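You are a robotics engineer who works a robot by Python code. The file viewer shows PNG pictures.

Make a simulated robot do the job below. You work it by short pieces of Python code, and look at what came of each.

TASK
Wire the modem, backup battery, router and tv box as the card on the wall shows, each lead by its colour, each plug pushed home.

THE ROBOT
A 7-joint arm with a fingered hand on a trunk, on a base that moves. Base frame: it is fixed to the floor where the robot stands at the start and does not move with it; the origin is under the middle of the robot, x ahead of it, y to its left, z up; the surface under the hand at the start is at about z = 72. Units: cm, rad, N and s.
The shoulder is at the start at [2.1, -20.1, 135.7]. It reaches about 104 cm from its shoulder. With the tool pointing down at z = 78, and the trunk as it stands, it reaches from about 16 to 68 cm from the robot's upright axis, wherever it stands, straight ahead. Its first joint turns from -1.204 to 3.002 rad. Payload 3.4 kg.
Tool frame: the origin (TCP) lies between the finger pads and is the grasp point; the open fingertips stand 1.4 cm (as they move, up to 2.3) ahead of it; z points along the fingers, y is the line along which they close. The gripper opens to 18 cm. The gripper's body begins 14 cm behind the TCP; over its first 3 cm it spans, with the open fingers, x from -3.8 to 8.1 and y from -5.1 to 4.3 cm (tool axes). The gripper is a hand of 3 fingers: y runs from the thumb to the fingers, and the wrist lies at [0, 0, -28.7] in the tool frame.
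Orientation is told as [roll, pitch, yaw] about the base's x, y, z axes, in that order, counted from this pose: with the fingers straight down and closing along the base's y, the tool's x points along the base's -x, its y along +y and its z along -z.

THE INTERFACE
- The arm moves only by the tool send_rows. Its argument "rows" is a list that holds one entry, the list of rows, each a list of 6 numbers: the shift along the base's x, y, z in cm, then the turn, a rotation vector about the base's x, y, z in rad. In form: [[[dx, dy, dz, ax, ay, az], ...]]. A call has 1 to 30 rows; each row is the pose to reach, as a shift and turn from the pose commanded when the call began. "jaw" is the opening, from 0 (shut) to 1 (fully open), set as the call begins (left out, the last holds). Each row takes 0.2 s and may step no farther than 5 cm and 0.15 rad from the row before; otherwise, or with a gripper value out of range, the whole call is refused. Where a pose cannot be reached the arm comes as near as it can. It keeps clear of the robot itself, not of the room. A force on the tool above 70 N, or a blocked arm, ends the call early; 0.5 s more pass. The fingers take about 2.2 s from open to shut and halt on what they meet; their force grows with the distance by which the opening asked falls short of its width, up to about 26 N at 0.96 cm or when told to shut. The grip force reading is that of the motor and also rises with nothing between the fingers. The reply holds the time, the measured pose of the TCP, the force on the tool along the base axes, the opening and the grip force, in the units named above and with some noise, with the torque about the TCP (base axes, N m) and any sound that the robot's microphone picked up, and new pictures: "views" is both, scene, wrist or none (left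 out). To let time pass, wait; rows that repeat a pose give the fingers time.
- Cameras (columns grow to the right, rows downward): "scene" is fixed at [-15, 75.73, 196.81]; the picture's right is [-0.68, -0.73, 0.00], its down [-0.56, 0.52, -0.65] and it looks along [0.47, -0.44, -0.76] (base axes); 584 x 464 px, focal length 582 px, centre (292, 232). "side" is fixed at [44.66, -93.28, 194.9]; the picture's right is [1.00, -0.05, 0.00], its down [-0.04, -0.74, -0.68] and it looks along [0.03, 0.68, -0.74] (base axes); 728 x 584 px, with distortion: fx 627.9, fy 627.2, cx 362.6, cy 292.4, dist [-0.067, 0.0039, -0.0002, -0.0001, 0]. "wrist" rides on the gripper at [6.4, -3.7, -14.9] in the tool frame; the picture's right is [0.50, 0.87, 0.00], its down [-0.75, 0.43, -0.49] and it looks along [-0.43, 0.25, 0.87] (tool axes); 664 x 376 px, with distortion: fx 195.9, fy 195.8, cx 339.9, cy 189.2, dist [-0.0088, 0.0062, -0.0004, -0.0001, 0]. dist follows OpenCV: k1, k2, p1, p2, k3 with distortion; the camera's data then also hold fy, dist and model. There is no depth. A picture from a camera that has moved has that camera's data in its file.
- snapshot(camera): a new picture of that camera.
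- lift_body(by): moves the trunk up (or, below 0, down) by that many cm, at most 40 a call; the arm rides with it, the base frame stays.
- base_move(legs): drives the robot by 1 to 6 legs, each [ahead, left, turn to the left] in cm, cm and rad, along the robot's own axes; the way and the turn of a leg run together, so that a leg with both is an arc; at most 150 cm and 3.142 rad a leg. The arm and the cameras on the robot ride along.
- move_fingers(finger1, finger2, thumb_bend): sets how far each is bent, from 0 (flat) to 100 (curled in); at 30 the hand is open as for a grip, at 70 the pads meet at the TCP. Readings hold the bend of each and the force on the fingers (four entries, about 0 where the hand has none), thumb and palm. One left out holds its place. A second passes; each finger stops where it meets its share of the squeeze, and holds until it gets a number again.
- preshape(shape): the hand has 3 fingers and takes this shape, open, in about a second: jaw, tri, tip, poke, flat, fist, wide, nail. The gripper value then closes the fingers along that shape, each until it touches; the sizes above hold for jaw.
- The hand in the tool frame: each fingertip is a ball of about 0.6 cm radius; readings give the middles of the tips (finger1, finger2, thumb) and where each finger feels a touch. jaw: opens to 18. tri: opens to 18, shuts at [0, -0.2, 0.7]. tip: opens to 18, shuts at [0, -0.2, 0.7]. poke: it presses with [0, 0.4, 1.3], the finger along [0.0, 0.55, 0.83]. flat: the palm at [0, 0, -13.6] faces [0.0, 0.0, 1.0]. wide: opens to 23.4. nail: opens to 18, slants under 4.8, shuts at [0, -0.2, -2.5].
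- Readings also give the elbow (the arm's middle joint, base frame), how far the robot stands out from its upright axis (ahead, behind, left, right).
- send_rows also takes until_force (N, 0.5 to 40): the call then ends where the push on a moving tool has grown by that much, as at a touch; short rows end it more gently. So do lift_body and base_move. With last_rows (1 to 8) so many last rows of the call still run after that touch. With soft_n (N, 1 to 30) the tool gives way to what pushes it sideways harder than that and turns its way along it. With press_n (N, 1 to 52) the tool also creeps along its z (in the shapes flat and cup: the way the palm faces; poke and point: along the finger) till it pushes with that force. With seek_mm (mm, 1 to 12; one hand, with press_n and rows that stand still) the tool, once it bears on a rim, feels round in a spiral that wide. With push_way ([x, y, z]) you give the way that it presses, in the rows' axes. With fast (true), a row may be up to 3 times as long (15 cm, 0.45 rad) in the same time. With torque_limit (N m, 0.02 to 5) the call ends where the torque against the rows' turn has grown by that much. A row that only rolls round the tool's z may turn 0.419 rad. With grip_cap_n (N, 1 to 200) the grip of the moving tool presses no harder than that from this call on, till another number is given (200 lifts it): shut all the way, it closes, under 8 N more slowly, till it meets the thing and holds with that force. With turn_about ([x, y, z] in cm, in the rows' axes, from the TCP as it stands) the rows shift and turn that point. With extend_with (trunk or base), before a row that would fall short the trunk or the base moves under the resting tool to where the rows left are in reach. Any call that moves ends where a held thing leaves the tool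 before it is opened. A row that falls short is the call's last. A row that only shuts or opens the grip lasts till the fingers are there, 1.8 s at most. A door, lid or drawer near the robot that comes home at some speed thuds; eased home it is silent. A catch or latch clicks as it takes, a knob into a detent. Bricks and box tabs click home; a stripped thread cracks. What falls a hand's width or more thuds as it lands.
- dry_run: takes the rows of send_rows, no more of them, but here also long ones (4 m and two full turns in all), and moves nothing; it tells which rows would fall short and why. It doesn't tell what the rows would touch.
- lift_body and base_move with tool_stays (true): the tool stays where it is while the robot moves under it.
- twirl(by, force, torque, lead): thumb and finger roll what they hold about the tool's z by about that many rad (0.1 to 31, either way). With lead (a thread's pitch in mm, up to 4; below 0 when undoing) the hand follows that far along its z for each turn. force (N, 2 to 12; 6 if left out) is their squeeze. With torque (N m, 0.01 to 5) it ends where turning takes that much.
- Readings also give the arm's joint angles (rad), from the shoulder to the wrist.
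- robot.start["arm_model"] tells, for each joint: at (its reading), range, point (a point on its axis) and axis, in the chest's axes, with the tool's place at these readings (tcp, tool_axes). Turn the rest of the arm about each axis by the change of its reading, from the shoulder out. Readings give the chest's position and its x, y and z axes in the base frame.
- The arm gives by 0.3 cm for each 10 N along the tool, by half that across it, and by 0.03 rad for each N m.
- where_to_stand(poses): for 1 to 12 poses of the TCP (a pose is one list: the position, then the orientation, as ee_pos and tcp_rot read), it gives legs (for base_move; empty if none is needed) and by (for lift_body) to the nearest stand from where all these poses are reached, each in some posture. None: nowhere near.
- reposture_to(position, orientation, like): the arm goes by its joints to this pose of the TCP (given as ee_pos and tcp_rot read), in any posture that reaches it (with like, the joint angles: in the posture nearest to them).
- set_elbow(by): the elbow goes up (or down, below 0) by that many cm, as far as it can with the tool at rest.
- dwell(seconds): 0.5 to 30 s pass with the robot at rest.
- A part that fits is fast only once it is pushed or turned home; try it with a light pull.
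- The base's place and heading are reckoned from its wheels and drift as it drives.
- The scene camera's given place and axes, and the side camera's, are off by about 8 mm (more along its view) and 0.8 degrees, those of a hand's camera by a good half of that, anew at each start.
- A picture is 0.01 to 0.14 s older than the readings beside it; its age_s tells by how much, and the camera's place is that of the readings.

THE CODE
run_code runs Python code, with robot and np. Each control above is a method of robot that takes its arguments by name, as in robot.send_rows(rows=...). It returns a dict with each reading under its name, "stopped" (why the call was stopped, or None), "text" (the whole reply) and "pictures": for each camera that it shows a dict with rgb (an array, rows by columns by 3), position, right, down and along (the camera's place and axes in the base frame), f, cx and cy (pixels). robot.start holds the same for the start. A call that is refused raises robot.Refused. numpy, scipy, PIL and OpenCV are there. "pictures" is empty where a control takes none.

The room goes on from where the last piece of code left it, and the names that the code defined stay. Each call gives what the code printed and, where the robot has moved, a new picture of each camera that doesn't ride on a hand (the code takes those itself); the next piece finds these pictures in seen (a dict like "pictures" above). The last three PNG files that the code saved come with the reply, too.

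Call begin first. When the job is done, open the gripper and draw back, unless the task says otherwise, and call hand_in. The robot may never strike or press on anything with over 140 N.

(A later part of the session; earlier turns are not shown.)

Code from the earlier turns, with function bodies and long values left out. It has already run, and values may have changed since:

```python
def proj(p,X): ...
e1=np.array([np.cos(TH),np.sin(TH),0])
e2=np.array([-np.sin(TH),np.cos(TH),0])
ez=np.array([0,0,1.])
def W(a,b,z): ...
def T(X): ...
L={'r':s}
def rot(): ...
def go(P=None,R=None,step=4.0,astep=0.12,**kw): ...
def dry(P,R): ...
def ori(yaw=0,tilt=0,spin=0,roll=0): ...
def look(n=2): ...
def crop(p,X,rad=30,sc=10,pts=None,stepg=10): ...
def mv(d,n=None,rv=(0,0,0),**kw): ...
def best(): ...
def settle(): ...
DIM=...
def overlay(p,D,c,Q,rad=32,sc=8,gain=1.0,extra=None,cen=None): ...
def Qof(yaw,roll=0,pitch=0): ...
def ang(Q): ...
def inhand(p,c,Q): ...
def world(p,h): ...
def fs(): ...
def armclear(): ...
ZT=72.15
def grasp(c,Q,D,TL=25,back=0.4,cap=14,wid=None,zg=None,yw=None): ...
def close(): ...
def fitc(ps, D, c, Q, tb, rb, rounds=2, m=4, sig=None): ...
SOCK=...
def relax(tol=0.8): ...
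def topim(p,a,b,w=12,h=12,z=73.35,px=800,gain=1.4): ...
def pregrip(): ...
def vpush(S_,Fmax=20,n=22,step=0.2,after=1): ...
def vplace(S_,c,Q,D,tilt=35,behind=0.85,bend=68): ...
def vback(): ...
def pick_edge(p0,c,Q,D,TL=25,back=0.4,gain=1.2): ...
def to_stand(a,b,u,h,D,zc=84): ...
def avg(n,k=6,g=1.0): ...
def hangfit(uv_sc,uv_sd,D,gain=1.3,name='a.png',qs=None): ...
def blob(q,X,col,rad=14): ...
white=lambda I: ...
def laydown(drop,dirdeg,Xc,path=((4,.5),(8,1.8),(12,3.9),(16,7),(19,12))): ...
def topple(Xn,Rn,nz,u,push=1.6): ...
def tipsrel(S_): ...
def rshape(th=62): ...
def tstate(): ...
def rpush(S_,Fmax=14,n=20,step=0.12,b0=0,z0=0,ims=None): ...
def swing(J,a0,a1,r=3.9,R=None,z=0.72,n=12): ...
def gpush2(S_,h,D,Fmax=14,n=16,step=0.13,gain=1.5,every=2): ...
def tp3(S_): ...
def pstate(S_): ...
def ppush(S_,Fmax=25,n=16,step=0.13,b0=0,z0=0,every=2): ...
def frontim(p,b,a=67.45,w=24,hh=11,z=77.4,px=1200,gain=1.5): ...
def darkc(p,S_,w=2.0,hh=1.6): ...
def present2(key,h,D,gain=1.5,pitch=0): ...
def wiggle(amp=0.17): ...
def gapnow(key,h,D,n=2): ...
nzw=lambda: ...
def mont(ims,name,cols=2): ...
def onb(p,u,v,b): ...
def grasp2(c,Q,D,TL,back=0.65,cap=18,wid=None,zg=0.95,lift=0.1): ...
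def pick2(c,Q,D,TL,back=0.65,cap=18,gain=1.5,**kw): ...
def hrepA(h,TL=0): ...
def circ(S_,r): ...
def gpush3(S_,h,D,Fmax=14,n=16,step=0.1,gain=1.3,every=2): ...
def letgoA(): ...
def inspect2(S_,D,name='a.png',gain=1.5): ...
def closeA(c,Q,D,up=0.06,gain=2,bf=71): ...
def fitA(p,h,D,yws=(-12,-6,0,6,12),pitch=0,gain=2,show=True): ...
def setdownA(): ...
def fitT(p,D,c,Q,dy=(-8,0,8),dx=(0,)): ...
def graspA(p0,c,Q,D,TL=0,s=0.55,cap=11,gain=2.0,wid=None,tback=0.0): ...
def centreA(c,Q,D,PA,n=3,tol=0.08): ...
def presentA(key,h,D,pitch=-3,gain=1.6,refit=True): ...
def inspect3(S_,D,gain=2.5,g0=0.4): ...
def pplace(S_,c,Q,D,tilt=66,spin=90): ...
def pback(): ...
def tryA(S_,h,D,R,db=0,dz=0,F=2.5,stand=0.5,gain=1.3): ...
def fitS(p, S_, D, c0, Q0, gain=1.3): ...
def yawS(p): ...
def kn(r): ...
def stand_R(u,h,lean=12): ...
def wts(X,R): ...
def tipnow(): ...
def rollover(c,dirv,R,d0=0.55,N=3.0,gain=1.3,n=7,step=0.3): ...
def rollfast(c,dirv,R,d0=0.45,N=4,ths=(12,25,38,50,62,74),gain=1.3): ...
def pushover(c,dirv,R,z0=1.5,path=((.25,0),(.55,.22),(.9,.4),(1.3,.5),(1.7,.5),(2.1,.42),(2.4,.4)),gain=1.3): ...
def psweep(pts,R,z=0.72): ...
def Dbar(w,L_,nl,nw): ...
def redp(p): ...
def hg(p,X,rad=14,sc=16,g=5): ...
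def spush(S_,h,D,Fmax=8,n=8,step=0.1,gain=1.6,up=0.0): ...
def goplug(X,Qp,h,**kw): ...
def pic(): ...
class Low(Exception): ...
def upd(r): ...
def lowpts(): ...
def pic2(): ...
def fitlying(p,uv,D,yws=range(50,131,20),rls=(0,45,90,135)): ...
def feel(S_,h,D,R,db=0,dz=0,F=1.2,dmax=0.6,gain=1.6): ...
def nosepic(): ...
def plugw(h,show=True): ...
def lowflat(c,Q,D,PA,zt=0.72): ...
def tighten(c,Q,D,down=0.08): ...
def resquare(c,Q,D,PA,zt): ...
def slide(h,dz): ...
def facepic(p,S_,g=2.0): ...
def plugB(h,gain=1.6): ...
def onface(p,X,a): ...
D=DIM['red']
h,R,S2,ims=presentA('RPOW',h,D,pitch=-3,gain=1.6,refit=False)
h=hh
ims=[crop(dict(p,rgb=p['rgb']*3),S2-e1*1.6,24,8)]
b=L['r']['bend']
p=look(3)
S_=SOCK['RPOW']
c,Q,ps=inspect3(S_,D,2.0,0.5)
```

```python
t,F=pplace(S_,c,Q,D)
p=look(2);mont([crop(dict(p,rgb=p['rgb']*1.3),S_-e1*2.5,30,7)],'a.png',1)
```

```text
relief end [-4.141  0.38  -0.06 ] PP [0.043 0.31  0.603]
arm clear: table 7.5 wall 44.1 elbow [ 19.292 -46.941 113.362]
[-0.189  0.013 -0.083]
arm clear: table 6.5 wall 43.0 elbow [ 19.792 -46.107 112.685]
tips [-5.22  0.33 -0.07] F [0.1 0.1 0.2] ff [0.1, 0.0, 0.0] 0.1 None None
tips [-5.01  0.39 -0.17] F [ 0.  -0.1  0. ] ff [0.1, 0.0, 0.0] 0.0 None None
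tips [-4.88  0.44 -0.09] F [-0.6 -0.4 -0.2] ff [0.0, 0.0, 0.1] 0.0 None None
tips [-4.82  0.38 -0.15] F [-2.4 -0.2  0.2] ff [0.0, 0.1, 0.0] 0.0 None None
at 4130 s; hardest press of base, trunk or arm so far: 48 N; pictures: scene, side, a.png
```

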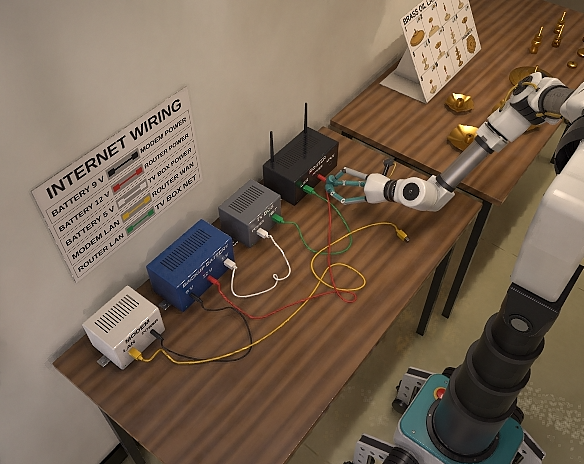

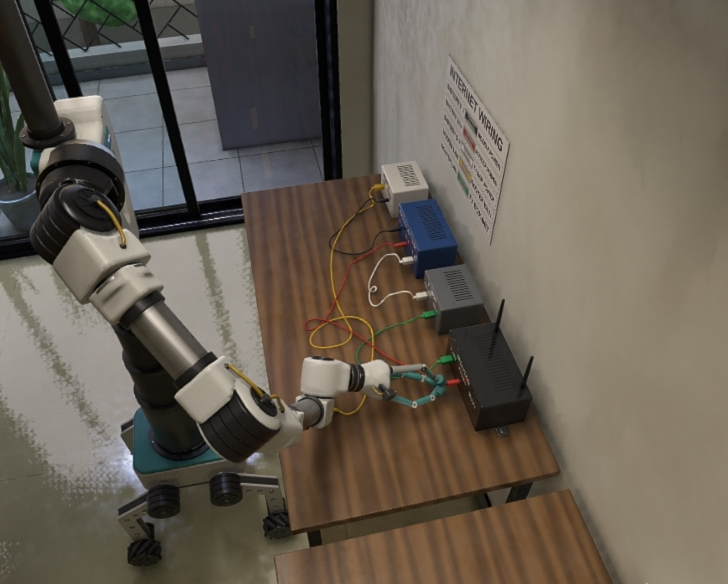

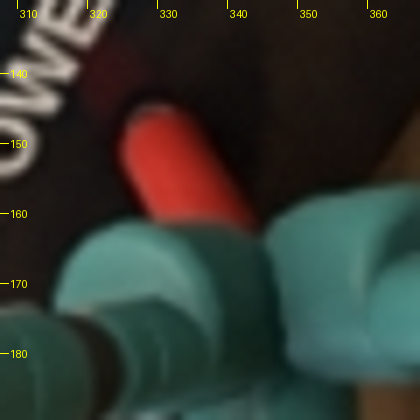

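```python
ims=ppush(S_,30,n=24,b0=0.08);armclear();print(L['heard'])
mont(ims[-6:],'a.png',3)
```

```text
tips [-4.81  0.37 -0.2 ] F [-2.7 -0.1  0.1] ff [0.0, 0.0, 0.1] 0.0 None None
tips [-4.77  0.37 -0.17] F [-3.   0.2 -0.3] ff [0.0, 0.1, 0.1] 0.1 None None
tips [-4.67  0.25 -0.29] F [-5.4 -0.4  0.2] ff [0.1, 0.1, 0.0] 0.0 None None
tips [-4.76  0.2  -0.24] F [-6.9  0.  -0.2] ff [0.1, 0.0, 0.1] 0.0 None None
tips [-4.78  0.09 -0.14] F [-8.2 -0.2 -0.2] ff [0.0, 0.0, 0.0] 0.1 None None
tips [-4.76  0.1  -0.13] F [-9.4 -0.3 -0. ] ff [0.0, 0.0, 0.0] 0.0 None None
tips [-4.65  0.02 -0.1 ] F [-10.7  -0.1  -0.1] ff [0.1, 0.0, 0.0] 0.0 None None
** EXTRA {'heard': 'snap'}
tips [-4.26  0.09 -0.05] F [-7.8 -0.1 -0. ] ff [0.0, 0.0, 0.1] 0.0 None snap
tips [-4.22  0.22 -0.02] F [-8.1 -0.3  0. ] ff [0.1, 0.1, 0.0] 0.0 None snap
arm clear: table 6.9 wall 41.8 elbow [ 20.032 -46.033 112.852]
snap
at 4144 s; hardest press of base, trunk or arm so far: 48 N; pictures: scene, side, a.png
```

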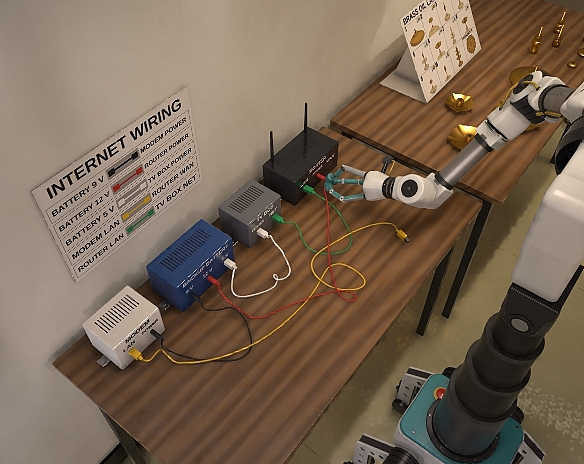

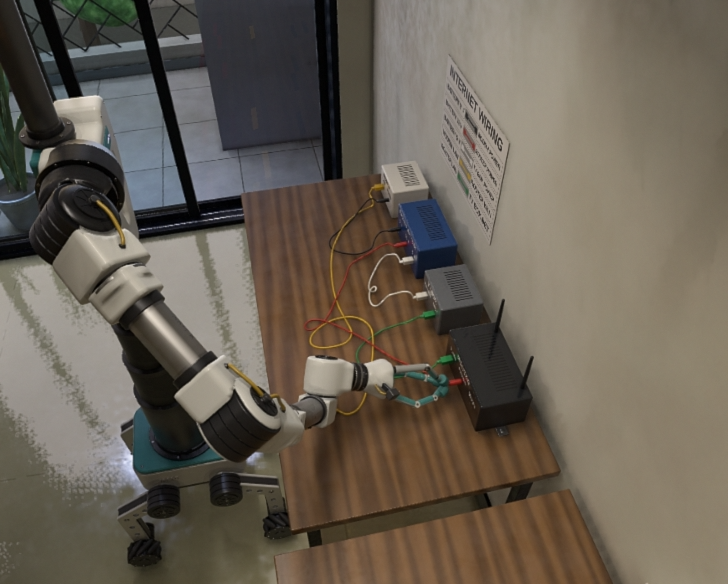

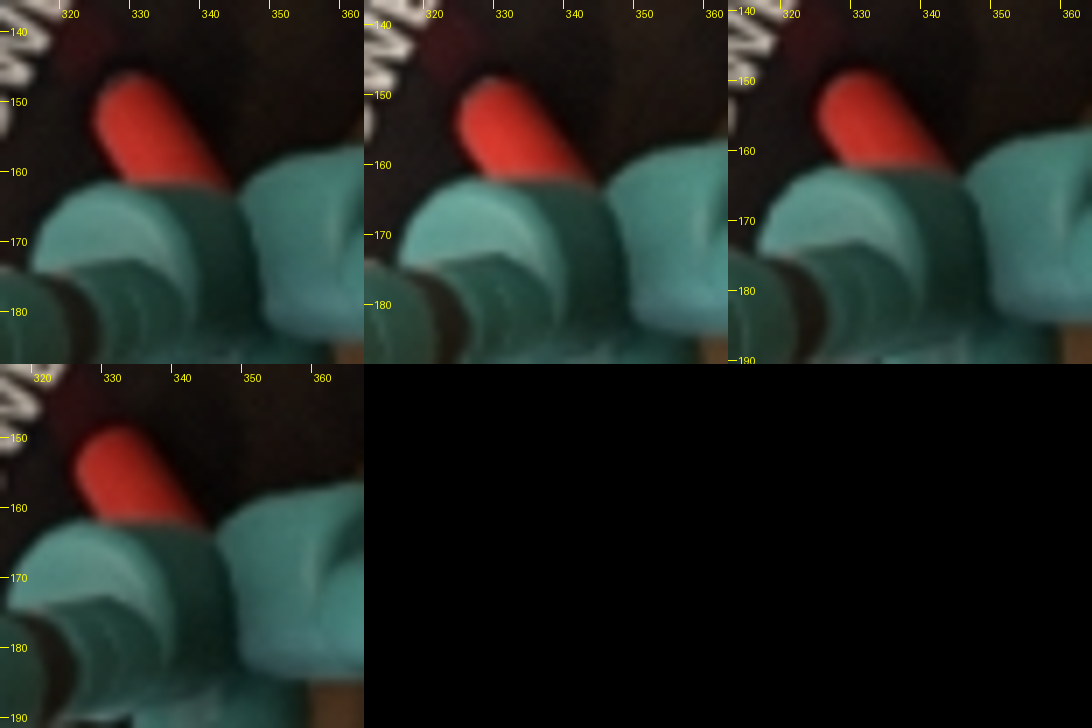

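```python
for k in range(4):
    mv(e1*0.12,2);t,F=pstate(S_)
    if -F[0]>13: break
pback()
c,Q,ps=inspect3(S_,D,2.0,0.05)
go(W(52,-26,88),ori(0,10,-30));go(W(42,-26,86),ori(0,0,-30));pt=look(3);armclear()
mont([topim(pt,46,-22,44,44,ZT+.3,900,1.4)],'b.png',1)
```

```text
tips [-4.21  0.14  0.02] F [-9.4 -0.4 -0.5] ff [0.1, 0.0, 0.1] 0.1 None snap
tips [-4.21  0.17  0.01] F [-11.5  -0.6  -0.3] ff [0.0, 0.0, 0.0] 0.0 None snap
tips [-4.2   0.14 -0.01] F [-12.6  -0.5   0.2] ff [0.1, 0.1, 0.1] 0.0 None snap
tips [-4.17  0.11  0.02] F [-15.9  -0.8   1. ] ff [0.0, 0.1, 0.0] 0.0 None snap
[-1.427  0.057  0.009] [-0.357  0.708 -0.002] 10.27821416465437 front [-0.052  0.049 -0.008]
arm clear: table 38.0 wall 35.7 elbow [ 17.738 -52.157 121.883]
at 4175 s; hardest press of base, trunk or arm so far: 48 N; pictures: scene, side, a.png, b.png
```

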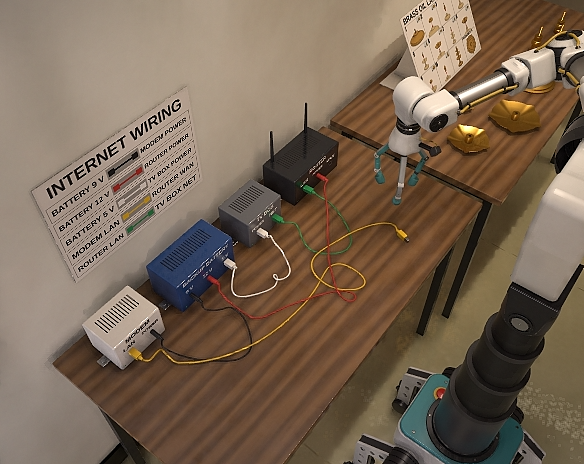

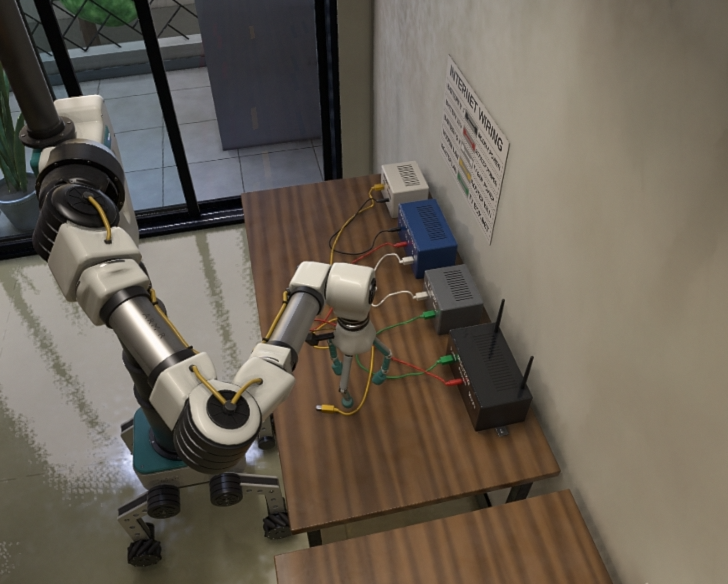

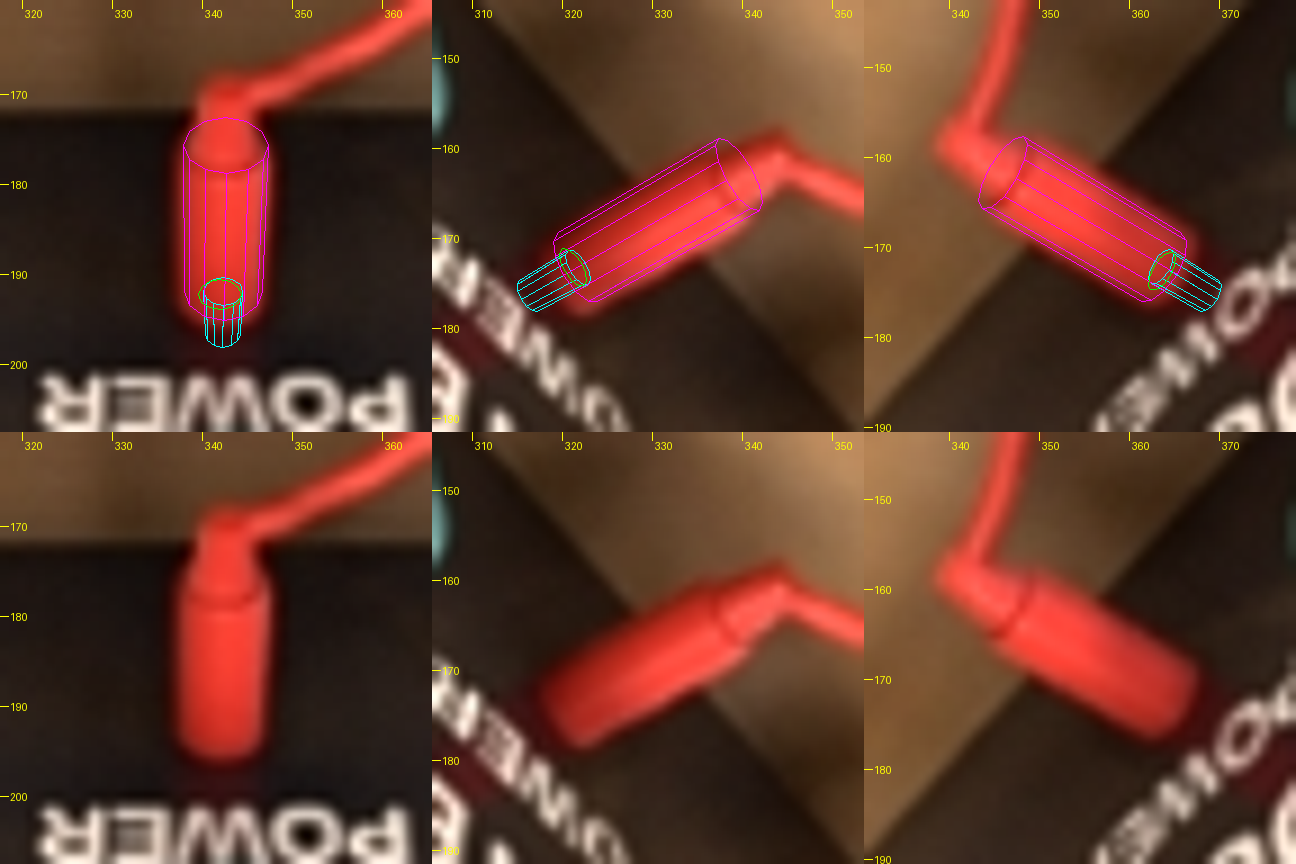

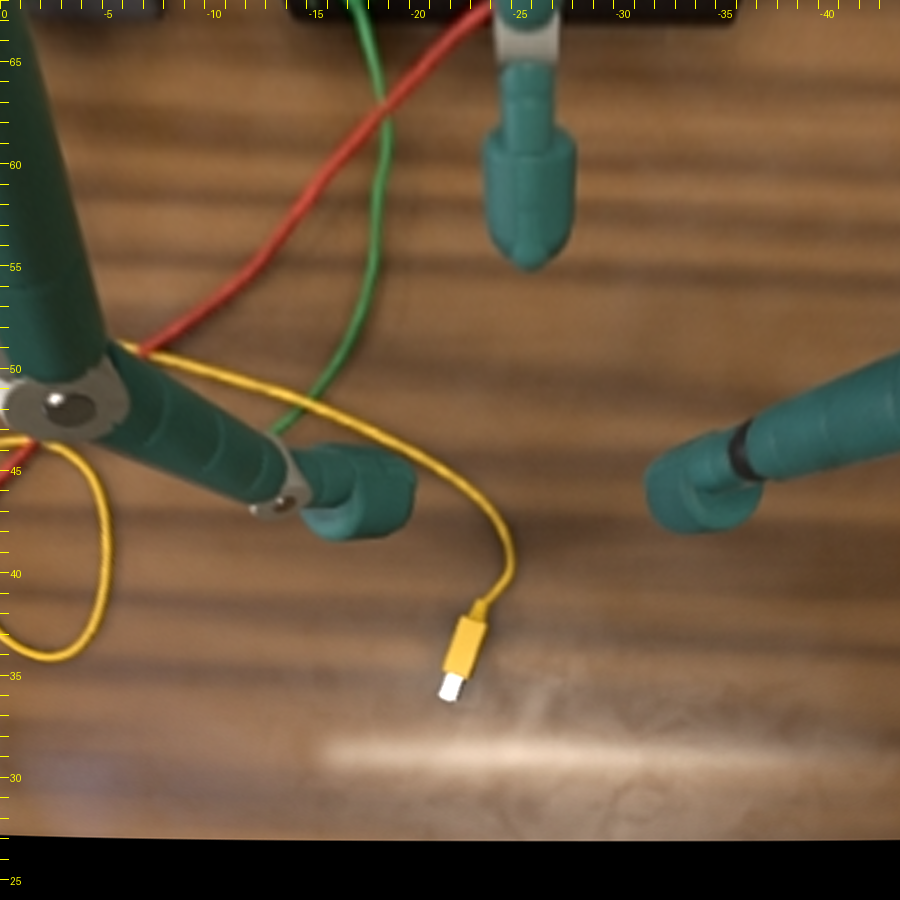

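```python
D=DIM['rj'];pregrip();go(W(37,-22.5,78),ori(-17,0,0));p=look(4);armclear()
uv=proj(p,W(36.4,-22.7,ZT+.8))[0]
c,Q=fitlying(p,uv,D,yws=(155,163,171),rls=(0,90))
mont([overlay(p,D,c,Q,34,7,1.2),topim(p,39,-22,12,12,ZT+.6,476,1.2)],'a.png',2)
```

```text
arm clear: table 29.6 wall 40.9 elbow [ 16.988 -50.657 117.735]
12.2 [ 36.446 -22.838  72.95 ] [161.565  -6.177  85.656]
13.7 [ 36.481 -22.85   72.95 ] [159.131   7.672  85.098]
15.1 [ 36.405 -22.851  72.95 ] [159.031  13.12   88.134]
15.9 [ 36.459 -23.051  72.75 ] [158.388   2.387  21.91 ]
16.0 [ 36.355 -23.036  72.75 ] [157.411  12.14   23.222]
at 4178 s; hardest press of base, trunk or arm so far: 48 N; pictures: scene, side, a.png
```

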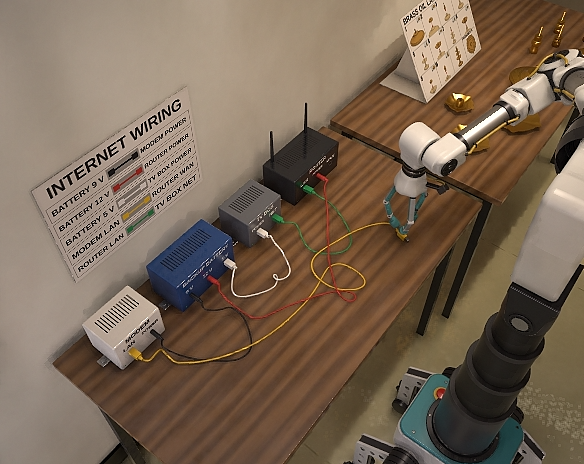

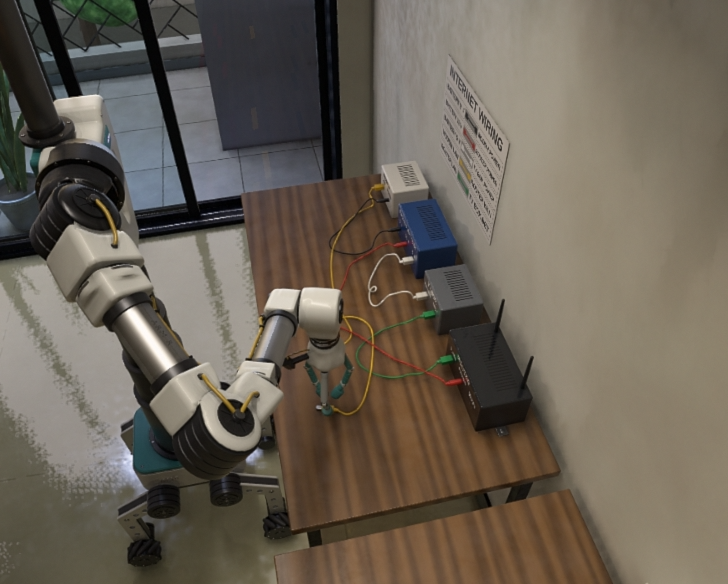

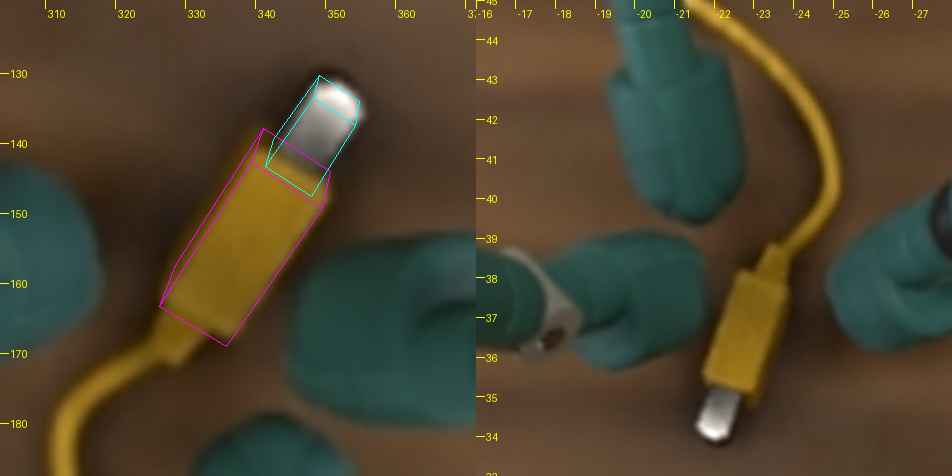

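```python
c,Q,e=fitc([p],D,c,Qof(161.5,90,0),[e1,e2],[ez]);hd=ang(Q)[0];print(T(c),hd)
pa=grasp(c,Q,D,TL=0,back=0,cap=14,wid=D['t'],zg=ZT+1.1,yw=hd-180)
c1,Q1,e=fitc([pa],D,c,Q,[e1,e2],[ez]);print(inhand(pa,c1,Q1)[0])
pb=close();c2,Q2,e=fitc([pb],D,c1+pa['Rt'][:,1]*.2,Q1,[e1,e2],[ez]);h=inhand(pb,c2,Q2);print(h[0],ang(Q2))
mv(ez*1.5,5);p=look();fs()
mont([overlay(pa,D,c1,Q1,30,7,1.3),overlay(pb,D,c2,Q2,30,7,1.3),overlay(p,D,*world(p,h),30,7,1.3)],'a.png',3)
```

```text
[ 36.458 -22.881  72.95 ] 160.2700849166415
at grasp [ 0.058  0.046 -0.049]
ff [0.1, 0.0, 0.1] gf 0.0 tips [[0.8, 0.36, 0.85], [-0.84, 0.55, 0.79], [-0.02, -3.2, 0.67]] touch None F [-0.082 -0.006  0.06 ]
[ 0.036 -1.003  0.971]
ff [4.5, 4.6, 0.0] gf 8.6 tips [[0.62, 0.09, 0.65], [-0.58, 0.15, 0.7], [0.05, -2.01, 0.89]] touch [[0.63, -0.35, 0.72], [-0.5, -0.32, 0.78], [0.06, -1.64, 0.87]] F [-0.521  0.273  0.68 ]
[ 0.048 -0.976  0.997] [160.865   0.     90.   ]
ff [4.3, 4.5, 0.0] gf 8.2 tips [[0.62, 0.09, 0.65], [-0.52, 0.06, 0.76], [0.05, -2.01, 0.89]] touch [[0.6, -0.35, 0.72], [-0.54, -0.36, 0.75], [0.0, -1.63, 0.91]] F [-0.303 -0.049 -0.43 ]
at 4191 s; hardest press of base, trunk or arm so far: 48 N; pictures: scene, side, a.png
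```

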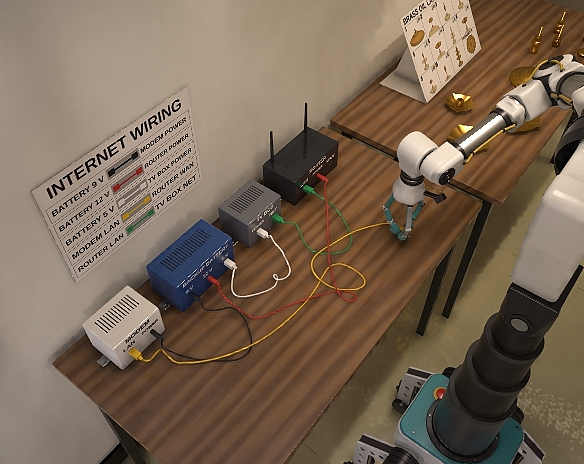

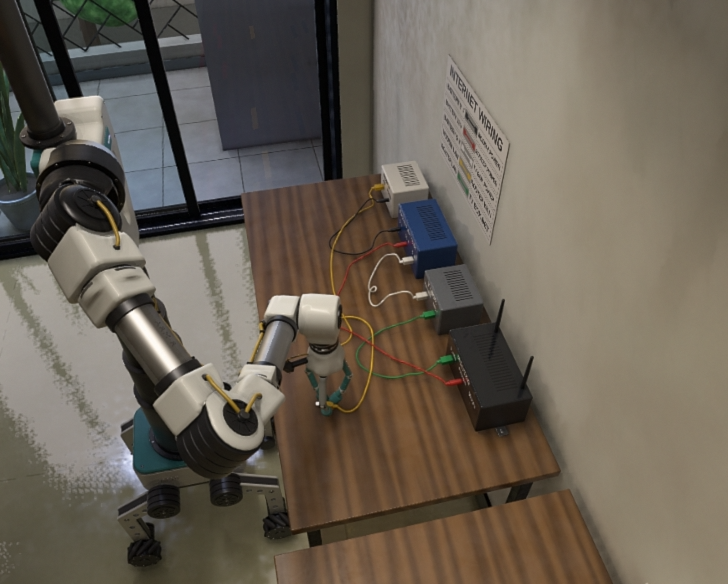

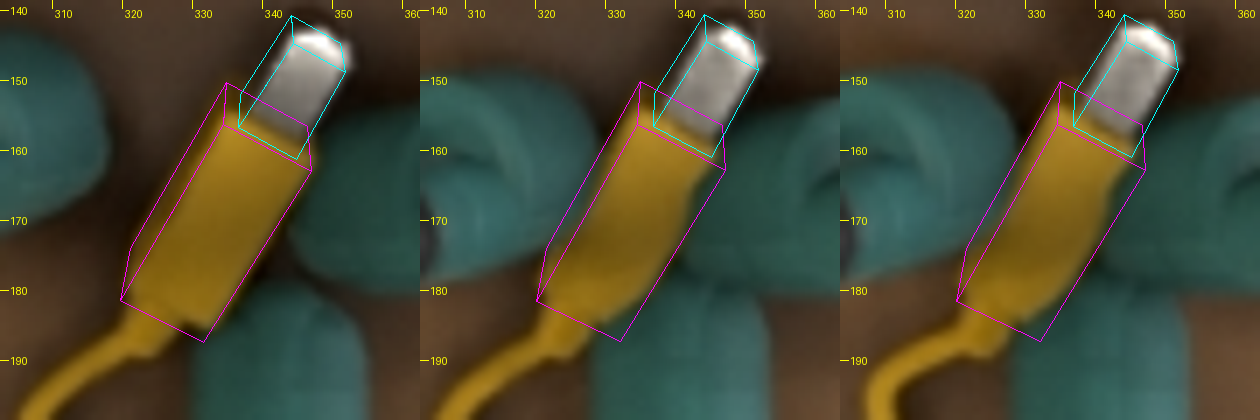

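```python
ims=[]
for X,hd in [(W(34.5,-27,ZT+2.5),180),(W(36,-31.5,ZT+2.5),210),(W(41,-34.5,ZT+2.5),240),(W(45,-37.5,ZT+2.0),258)]:
    goplug(X,Qof(hd,90,0),h,step=0.8,astep=0.08);settle();fs();p=look(2);ims.append(topim(p,T(X)[0]+2,T(X)[1]+6,22,16,ZT+1.5,550,1.3))
armclear();print(L['r']['joint angles'])
mont(ims,'a.png',2)
```

```text
ff [4.4, 4.5, 0.0] gf 8.6 tips [[0.62, 0.09, 0.65], [-0.52, 0.06, 0.76], [0.05, -2.01, 0.89]] touch [[0.63, -0.32, 0.79], [-0.44, -0.25, 0.81], [0.03, -1.6, 0.91]] F [-0.157 -0.206 -0.01 ]
ff [4.3, 4.5, 0.0] gf 8.7 tips [[0.62, 0.09, 0.65], [-0.52, 0.06, 0.76], [0.05, -2.01, 0.89]] touch [[0.61, -0.28, 0.85], [-0.46, -0.29, 0.78], [-0.01, -1.56, 0.98]] F [0.154 0.187 0.17 ]
ff [4.3, 4.5, 0.0] gf 8.3 tips [[0.62, 0.09, 0.65], [-0.52, 0.06, 0.76], [0.05, -2.01, 0.89]] touch [[0.57, -0.23, 0.78], [-0.51, -0.31, 0.78], [0.02, -1.69, 0.91]] F [ 0.159 -0.078  0.18 ]
ff [4.3, 4.6, 0.1] gf 8.1 tips [[0.62, 0.09, 0.65], [-0.52, 0.06, 0.76], [0.05, -2.01, 0.89]] touch [[0.63, -0.26, 0.79], [-0.51, -0.38, 0.77], [-0.02, -1.65, 0.85]] F [ 0.067 -0.022 -0.18 ]
arm clear: table 27.1 wall 34.0 elbow [ 16.384 -53.12  122.636]
[1.054, 1.134, -1.707, 1.859, 1.14, -1.063, -2.077]
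at 4205 s; hardest press of base, trunk or arm so far: 48 N; pictures: scene, side, a.png
```

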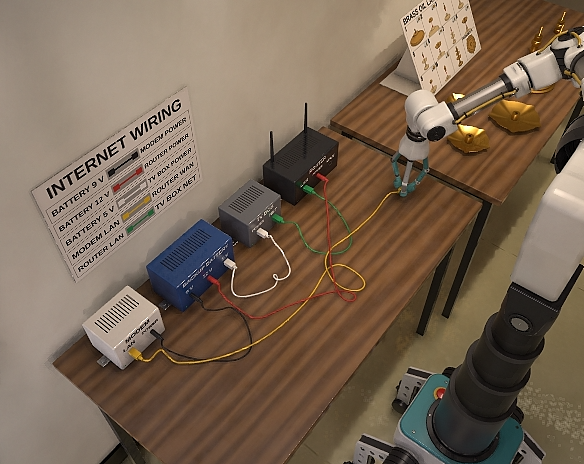

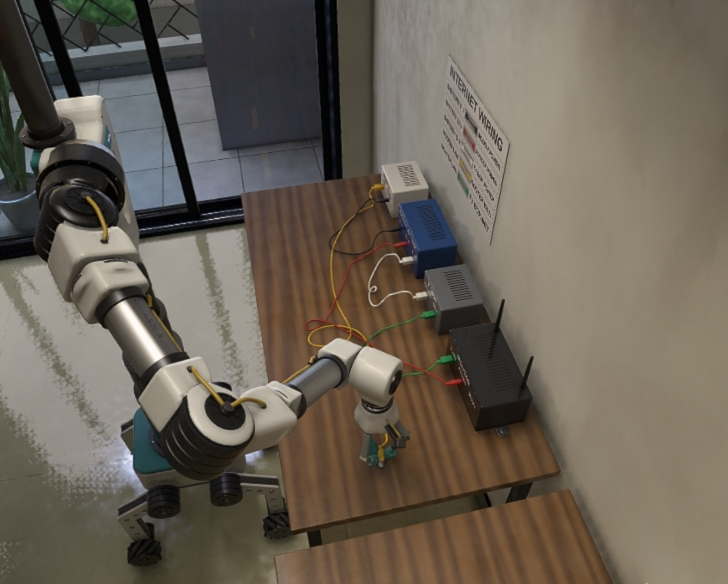

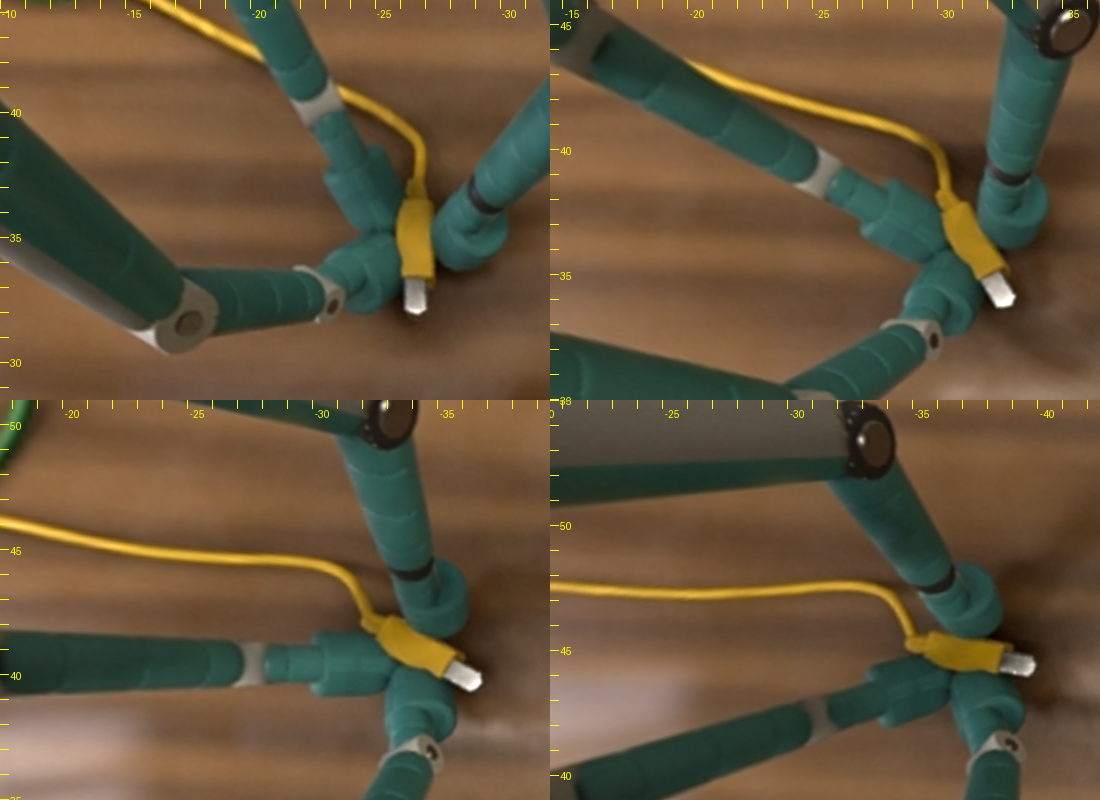

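```python
P,Rt=best();cw,Qw=P+Rt@h[0],Rt@h[1];rel=cw-Qw[:,0]*2.25;print(T(rel))
for hd in (235,208):
    Qn=Qof(hd,90,0);goplug(rel+Qn[:,0]*2.25,Qn,h,step=0.6,astep=0.08)
settle();p=look(2);X=world(p,h)[0]
im=topim(p,T(X)[0]+2,T(X)[1]+4,18,14,ZT+1.5,600,1.3)
Qr=Qof(208,90+58,0);Rn=Qr@h[1].T;print('tool z',T(Rn[:,2]),'tool y',T(Rn[:,1]))
Xr=X.copy();Xr[2]=ZT+1.3;dry(Xr-Rn@h[0],Rn)
mont([im],'a.png',1)
```

```text
[ 45.373 -35.172  74.142]
tool z [ 0.401 -0.747 -0.53 ] tool y [-0.237  0.474 -0.848]
every row is in reach
fingertips at the last pose, as now bent (base frame): [[48.0, -28.0, 72.7], [48.8, -27.3, 72.8], [49.2, -28.6, 74.4]]
at 4210 s; hardest press of base, trunk or arm so far: 48 N; pictures: scene, side, a.png
```

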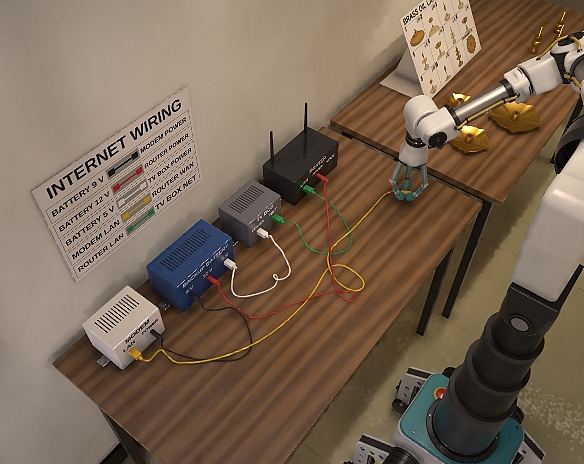

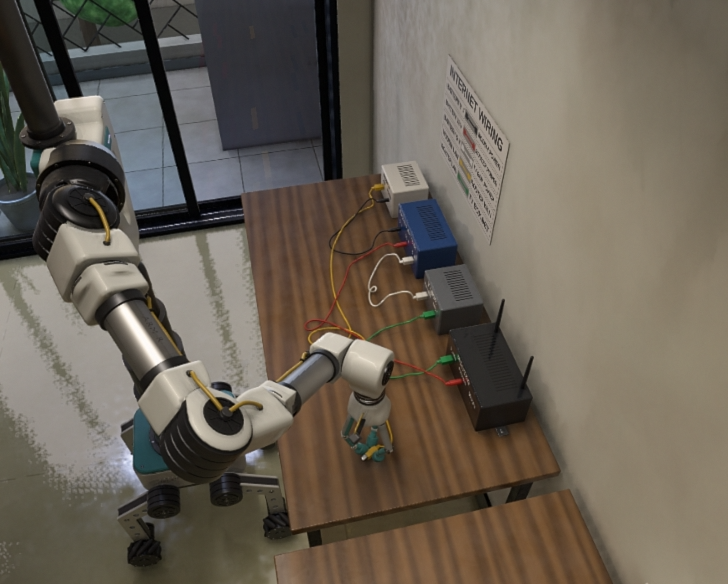

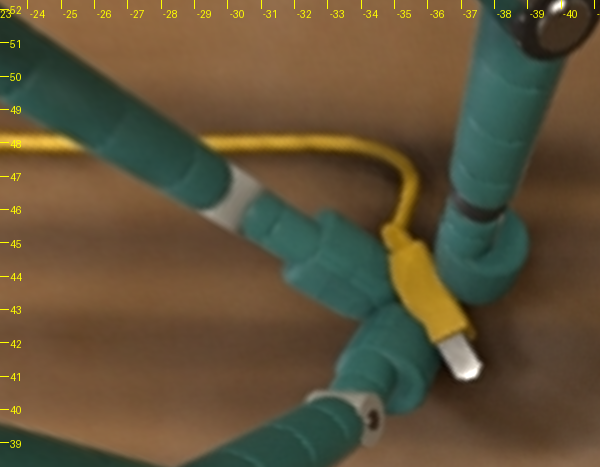

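```python
Qn=Qof(215,90,0);X=X+Qof(235)[:,0]*3.0;goplug(X,Qn,h,step=0.6);settle();p=look(2)
ims=[topim(p,T(X)[0]+2,T(X)[1]+4,18,14,ZT+1.5,500,1.3)]
X[2]=ZT+2.2
for rl in (110,130,148):
    goplug(X,Qof(215,rl,0),h,step=0.6,astep=0.07);armclear()
settle();fs();lowpts();print(L['r']['joint angles'])
p=look(2);ims.append(crop(dict(p,rgb=p['rgb']*1.3),X,70,3))
mont(ims,'a.png',2)
```

```text
arm clear: table 22.8 wall 42.7 elbow [ 13.967 -53.15  119.817]
arm clear: table 16.3 wall 47.8 elbow [ 15.988 -49.941 115.001]
arm clear: table 8.5 wall 51.3 elbow [ 17.149 -45.448 109.787]
ff [4.3, 4.7, 0.0] gf 8.6 tips [[0.62, 0.09, 0.65], [-0.52, 0.06, 0.76], [0.05, -2.01, 0.89]] touch [[0.52, -0.31, 0.82], [-0.47, -0.3, 0.87], [-0.01, -1.73, 0.84]] F [-0.029 -0.228 -0.14 ]
{'cam': 12.7, 'camcorner': 13.9, 'knuckle': 10.6, 'k1': 2.9, 'k2': 3.0, 'f1': 1.4, 'thumb': 3.0, 'nose': 2.1, 'body': 13.6}
[0.695, 0.817, -1.925, 1.817, -0.072, -1.785, -0.539]
at 4219 s; hardest press of base, trunk or arm so far: 48 N; pictures: scene, side, a.png
```

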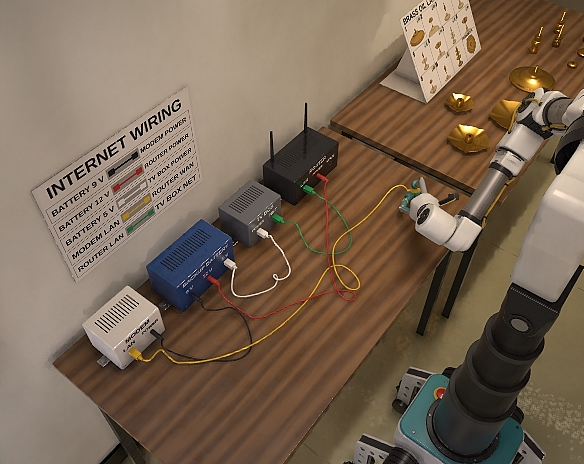

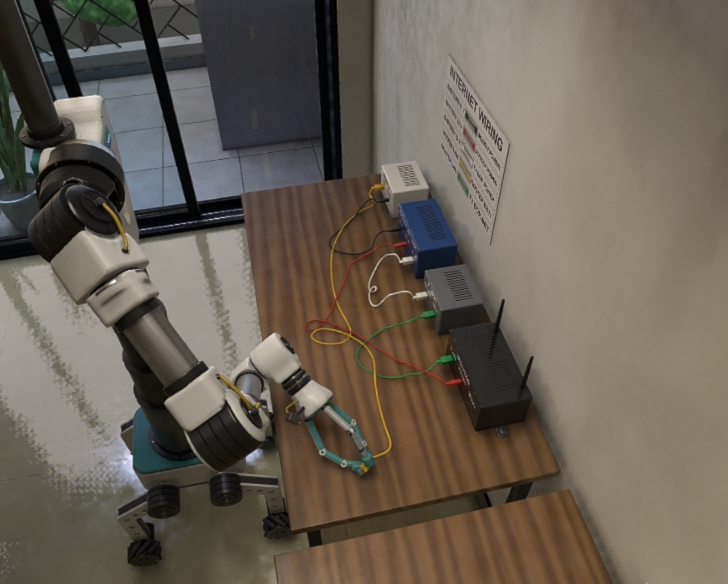

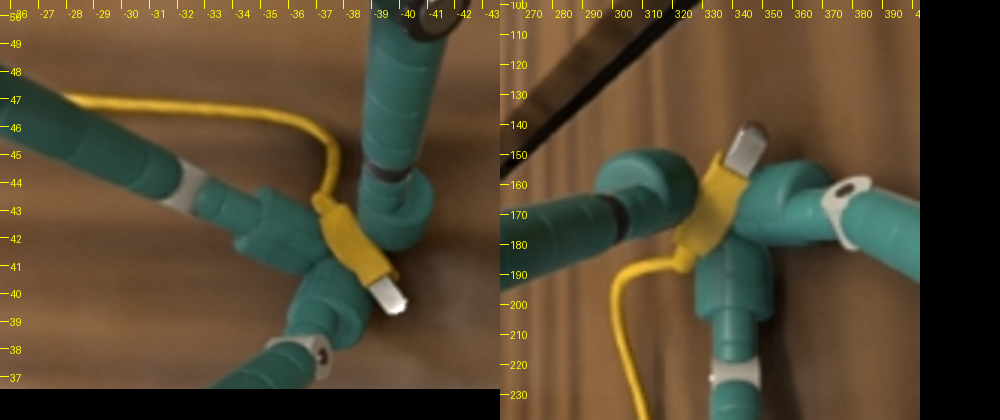

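```python
goplug(X,Qof(215,152,0),h,step=0.6,astep=0.05);settle();lowpts()
for k in range(12):
    mv(-ez*0.12,1);r=upd(robot.dwell(seconds=0.5));P,Rt=best();z=T(P+Rt@h[0])[2]-ZT;print(round(z,2),np.round(r['mean force'],1),r['touch'])
    if r['mean force'][2]>0.8 or z<0.9: break
armclear();mv(ez*0.05,1)
print(L['r']['bend']);b=L['r']['bend']
upd(robot.move_fingers(thumb_bend=b[2]-1.5));settle();fs()
p=look(2);ims=[crop(dict(p,rgb=p['rgb']*1.3),X,40,5)]
u=rot()[:,2].copy();u[2]=0;u/=np.linalg.norm(u)
for k in range(4):
    mv(-u*0.45,2);settle();fs();p=look(2);ims.append(crop(dict(p,rgb=p['rgb']*1.3),X,40,5))
mont(ims,'a.png',3)
```

```text
{'cam': 11.9, 'camcorner': 13.2, 'knuckle': 10.3, 'k1': 2.3, 'k2': 2.4, 'f1': 1.3, 'thumb': 3.1, 'nose': 2.1, 'body': 12.9}
2.05 [-0.3 -0.1 -0.3] [[0.56, -0.22, 0.81], [-0.52, -0.3, 0.81], [0.02, -1.74, 0.9]]
1.83 [ 0.1 -0.2 -0.4] [[0.51, -0.32, 0.79], [-0.59, -0.25, 0.78], [-0.02, -1.69, 0.91]]
1.72 [-0.  -0.  -0.4] [[0.49, -0.3, 0.77], [-0.52, -0.31, 0.78], [0.03, -1.7, 0.88]]
1.68 [ 0.1  0.2 -0.2] [[0.52, -0.29, 0.79], [-0.51, -0.35, 0.71], [-0.03, -1.69, 0.88]]
1.6 [0.  0.3 0.1] [[0.6, -0.32, 0.8], [-0.5, -0.24, 0.82], [0.07, -1.71, 0.93]]
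1.41 [0.4 0.5 0.1] [[0.57, -0.17, 0.83], [-0.49, -0.23, 0.78], [0.06, -1.66, 0.82]]
1.4 [0.  0.1 0.6] [[0.68, -0.18, 0.83], [-0.54, -0.32, 0.84], [0.0, -1.71, 0.92]]
1.67 [-0.3 -1.8 12.1] [[0.98, 0.85, 0.8], [-1.11, 0.89, 0.82], [0.02, -1.48, 0.78]]
arm clear: table 6.1 wall 51.8 elbow [ 17.219 -44.05  108.487]
[70.0, 70.0, 66.0]
ff [4.5, 5.4, 0.1] gf 5.1 tips [[0.49, 0.24, 0.76], [-0.61, 0.27, 0.68], [0.0, -2.33, 0.76]] touch [[1.11, 0.96, 0.8], [-1.15, 0.98, 0.84], None] F [-0.635 -1.443  9.2  ]
ff [3.7, 5.2, 0.0] gf 5.1 tips [[0.49, 0.24, 0.76], [-0.61, 0.27, 0.68], [0.0, -2.33, 0.76]] touch [[1.12, 0.94, 0.76], [-1.22, 1.05, 0.79], None] F [ 1.035 -1.995  8.25 ]
ff [3.9, 5.2, 0.1] gf 5.0 tips [[0.49, 0.24, 0.76], [-0.61, 0.27, 0.68], [0.0, -2.33, 0.76]] touch [[1.11, 0.96, 0.79], [-1.24, 1.05, 0.78], None] F [ 1.237 -2.477  8.33 ]
ff [3.6, 5.2, 0.0] gf 3.7 tips [[0.49, 0.24, 0.76], [-0.69, 0.25, 0.71], [0.0, -2.33, 0.76]] touch [[1.06, 0.85, 0.81], [-1.29, 0.99, 0.79], None] F [ 1.613 -2.115  8.07 ]
ff [3.7, 3.8, 0.0] gf 3.6 tips [[0.49, 0.24, 0.76], [-0.69, 0.25, 0.71], [0.0, -2.33, 0.76]] touch [[1.09, 1.01, 0.87], [-1.34, 0.9, 0.84], None] F [ 0.955 -2.225  7.13 ]
at 4241 s; hardest press of base, trunk or arm so far: 48 N; pictures: scene, side, a.png
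```

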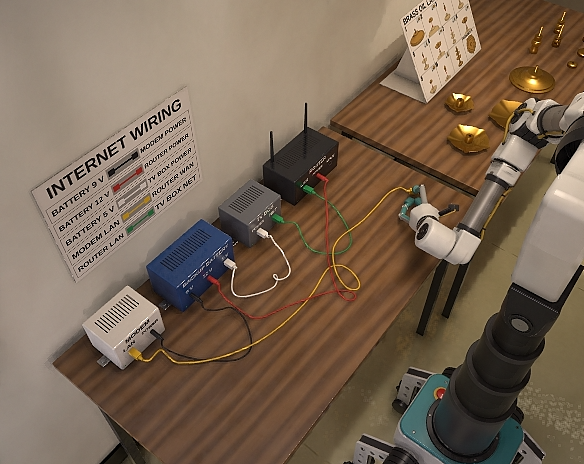

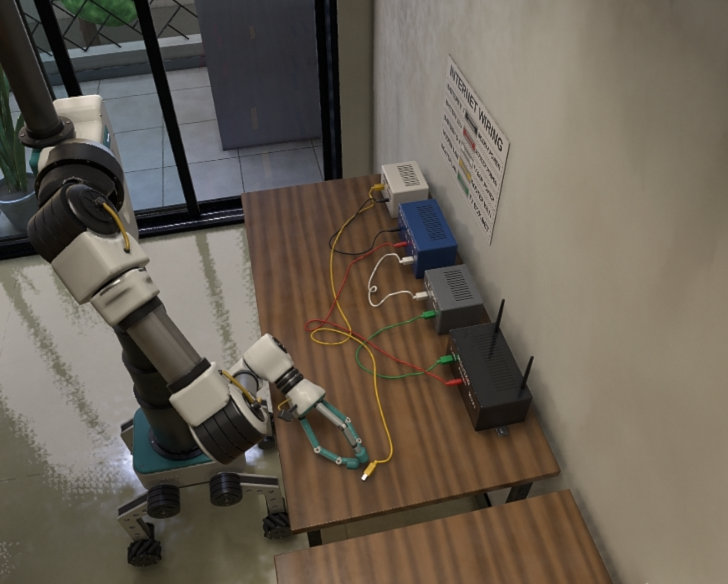

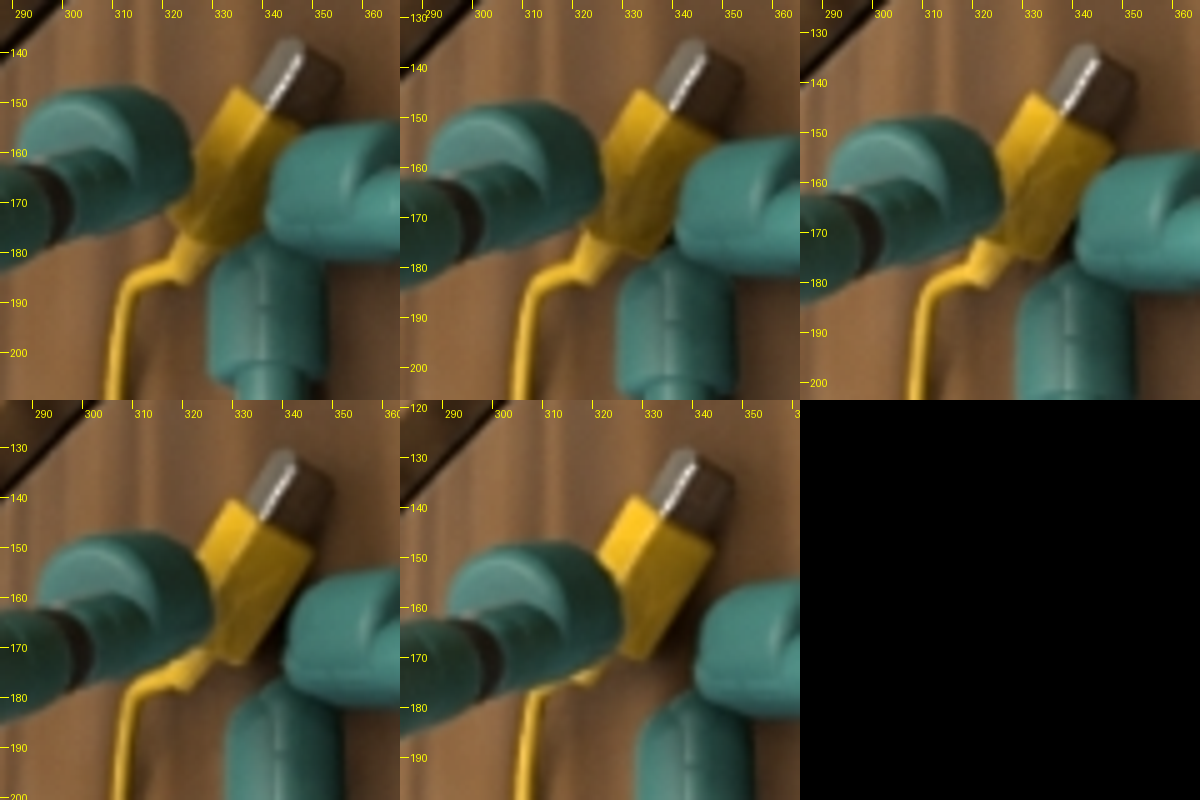

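```python
mv(ez*1.0-u*0.8,3);mv(ez*4,4)
go(W(41.5,-37.5,81),ori(35,0,0),step=1.5,astep=0.09);pregrip();go(W(41.5,-38,78),ori(35,0,0));p=look(4);armclear()
im=topim(p,43,-36,16,16,ZT+.6,560,1.2)
uv=proj(p,W(41.3,-38.7,ZT+.8))[0]
c,Q=fitlying(p,uv,D,yws=(200,210,220,230),rls=(0,90))
mont([overlay(p,D,c,Q,34,7,1.2),im],'a.png',2)
```

```text
** EXTRA {'stopped in row 3': 'the held thing left the tool; the commanded pose is now the measured one'}
arm clear: table 29.7 wall 36.3 elbow [ 13.54  -54.516 123.541]
8.5 [ 41.859 -39.4    72.75 ] [-137.313   12.505   68.785]
9.7 [ 42.004 -39.605  72.75 ] [-139.872    7.956   82.74 ]
11.5 [ 41.267 -38.709  72.95 ] [-140.404    1.048   83.617]
12.2 [ 41.773 -39.41   72.95 ] [-134.113   11.386  139.452]
23.0 [ 41.086 -39.102  72.75 ] [-128.226    1.351   24.69 ]
at 4250 s; hardest press of base, trunk or arm so far: 48 N; pictures: scene, side, a.png
```

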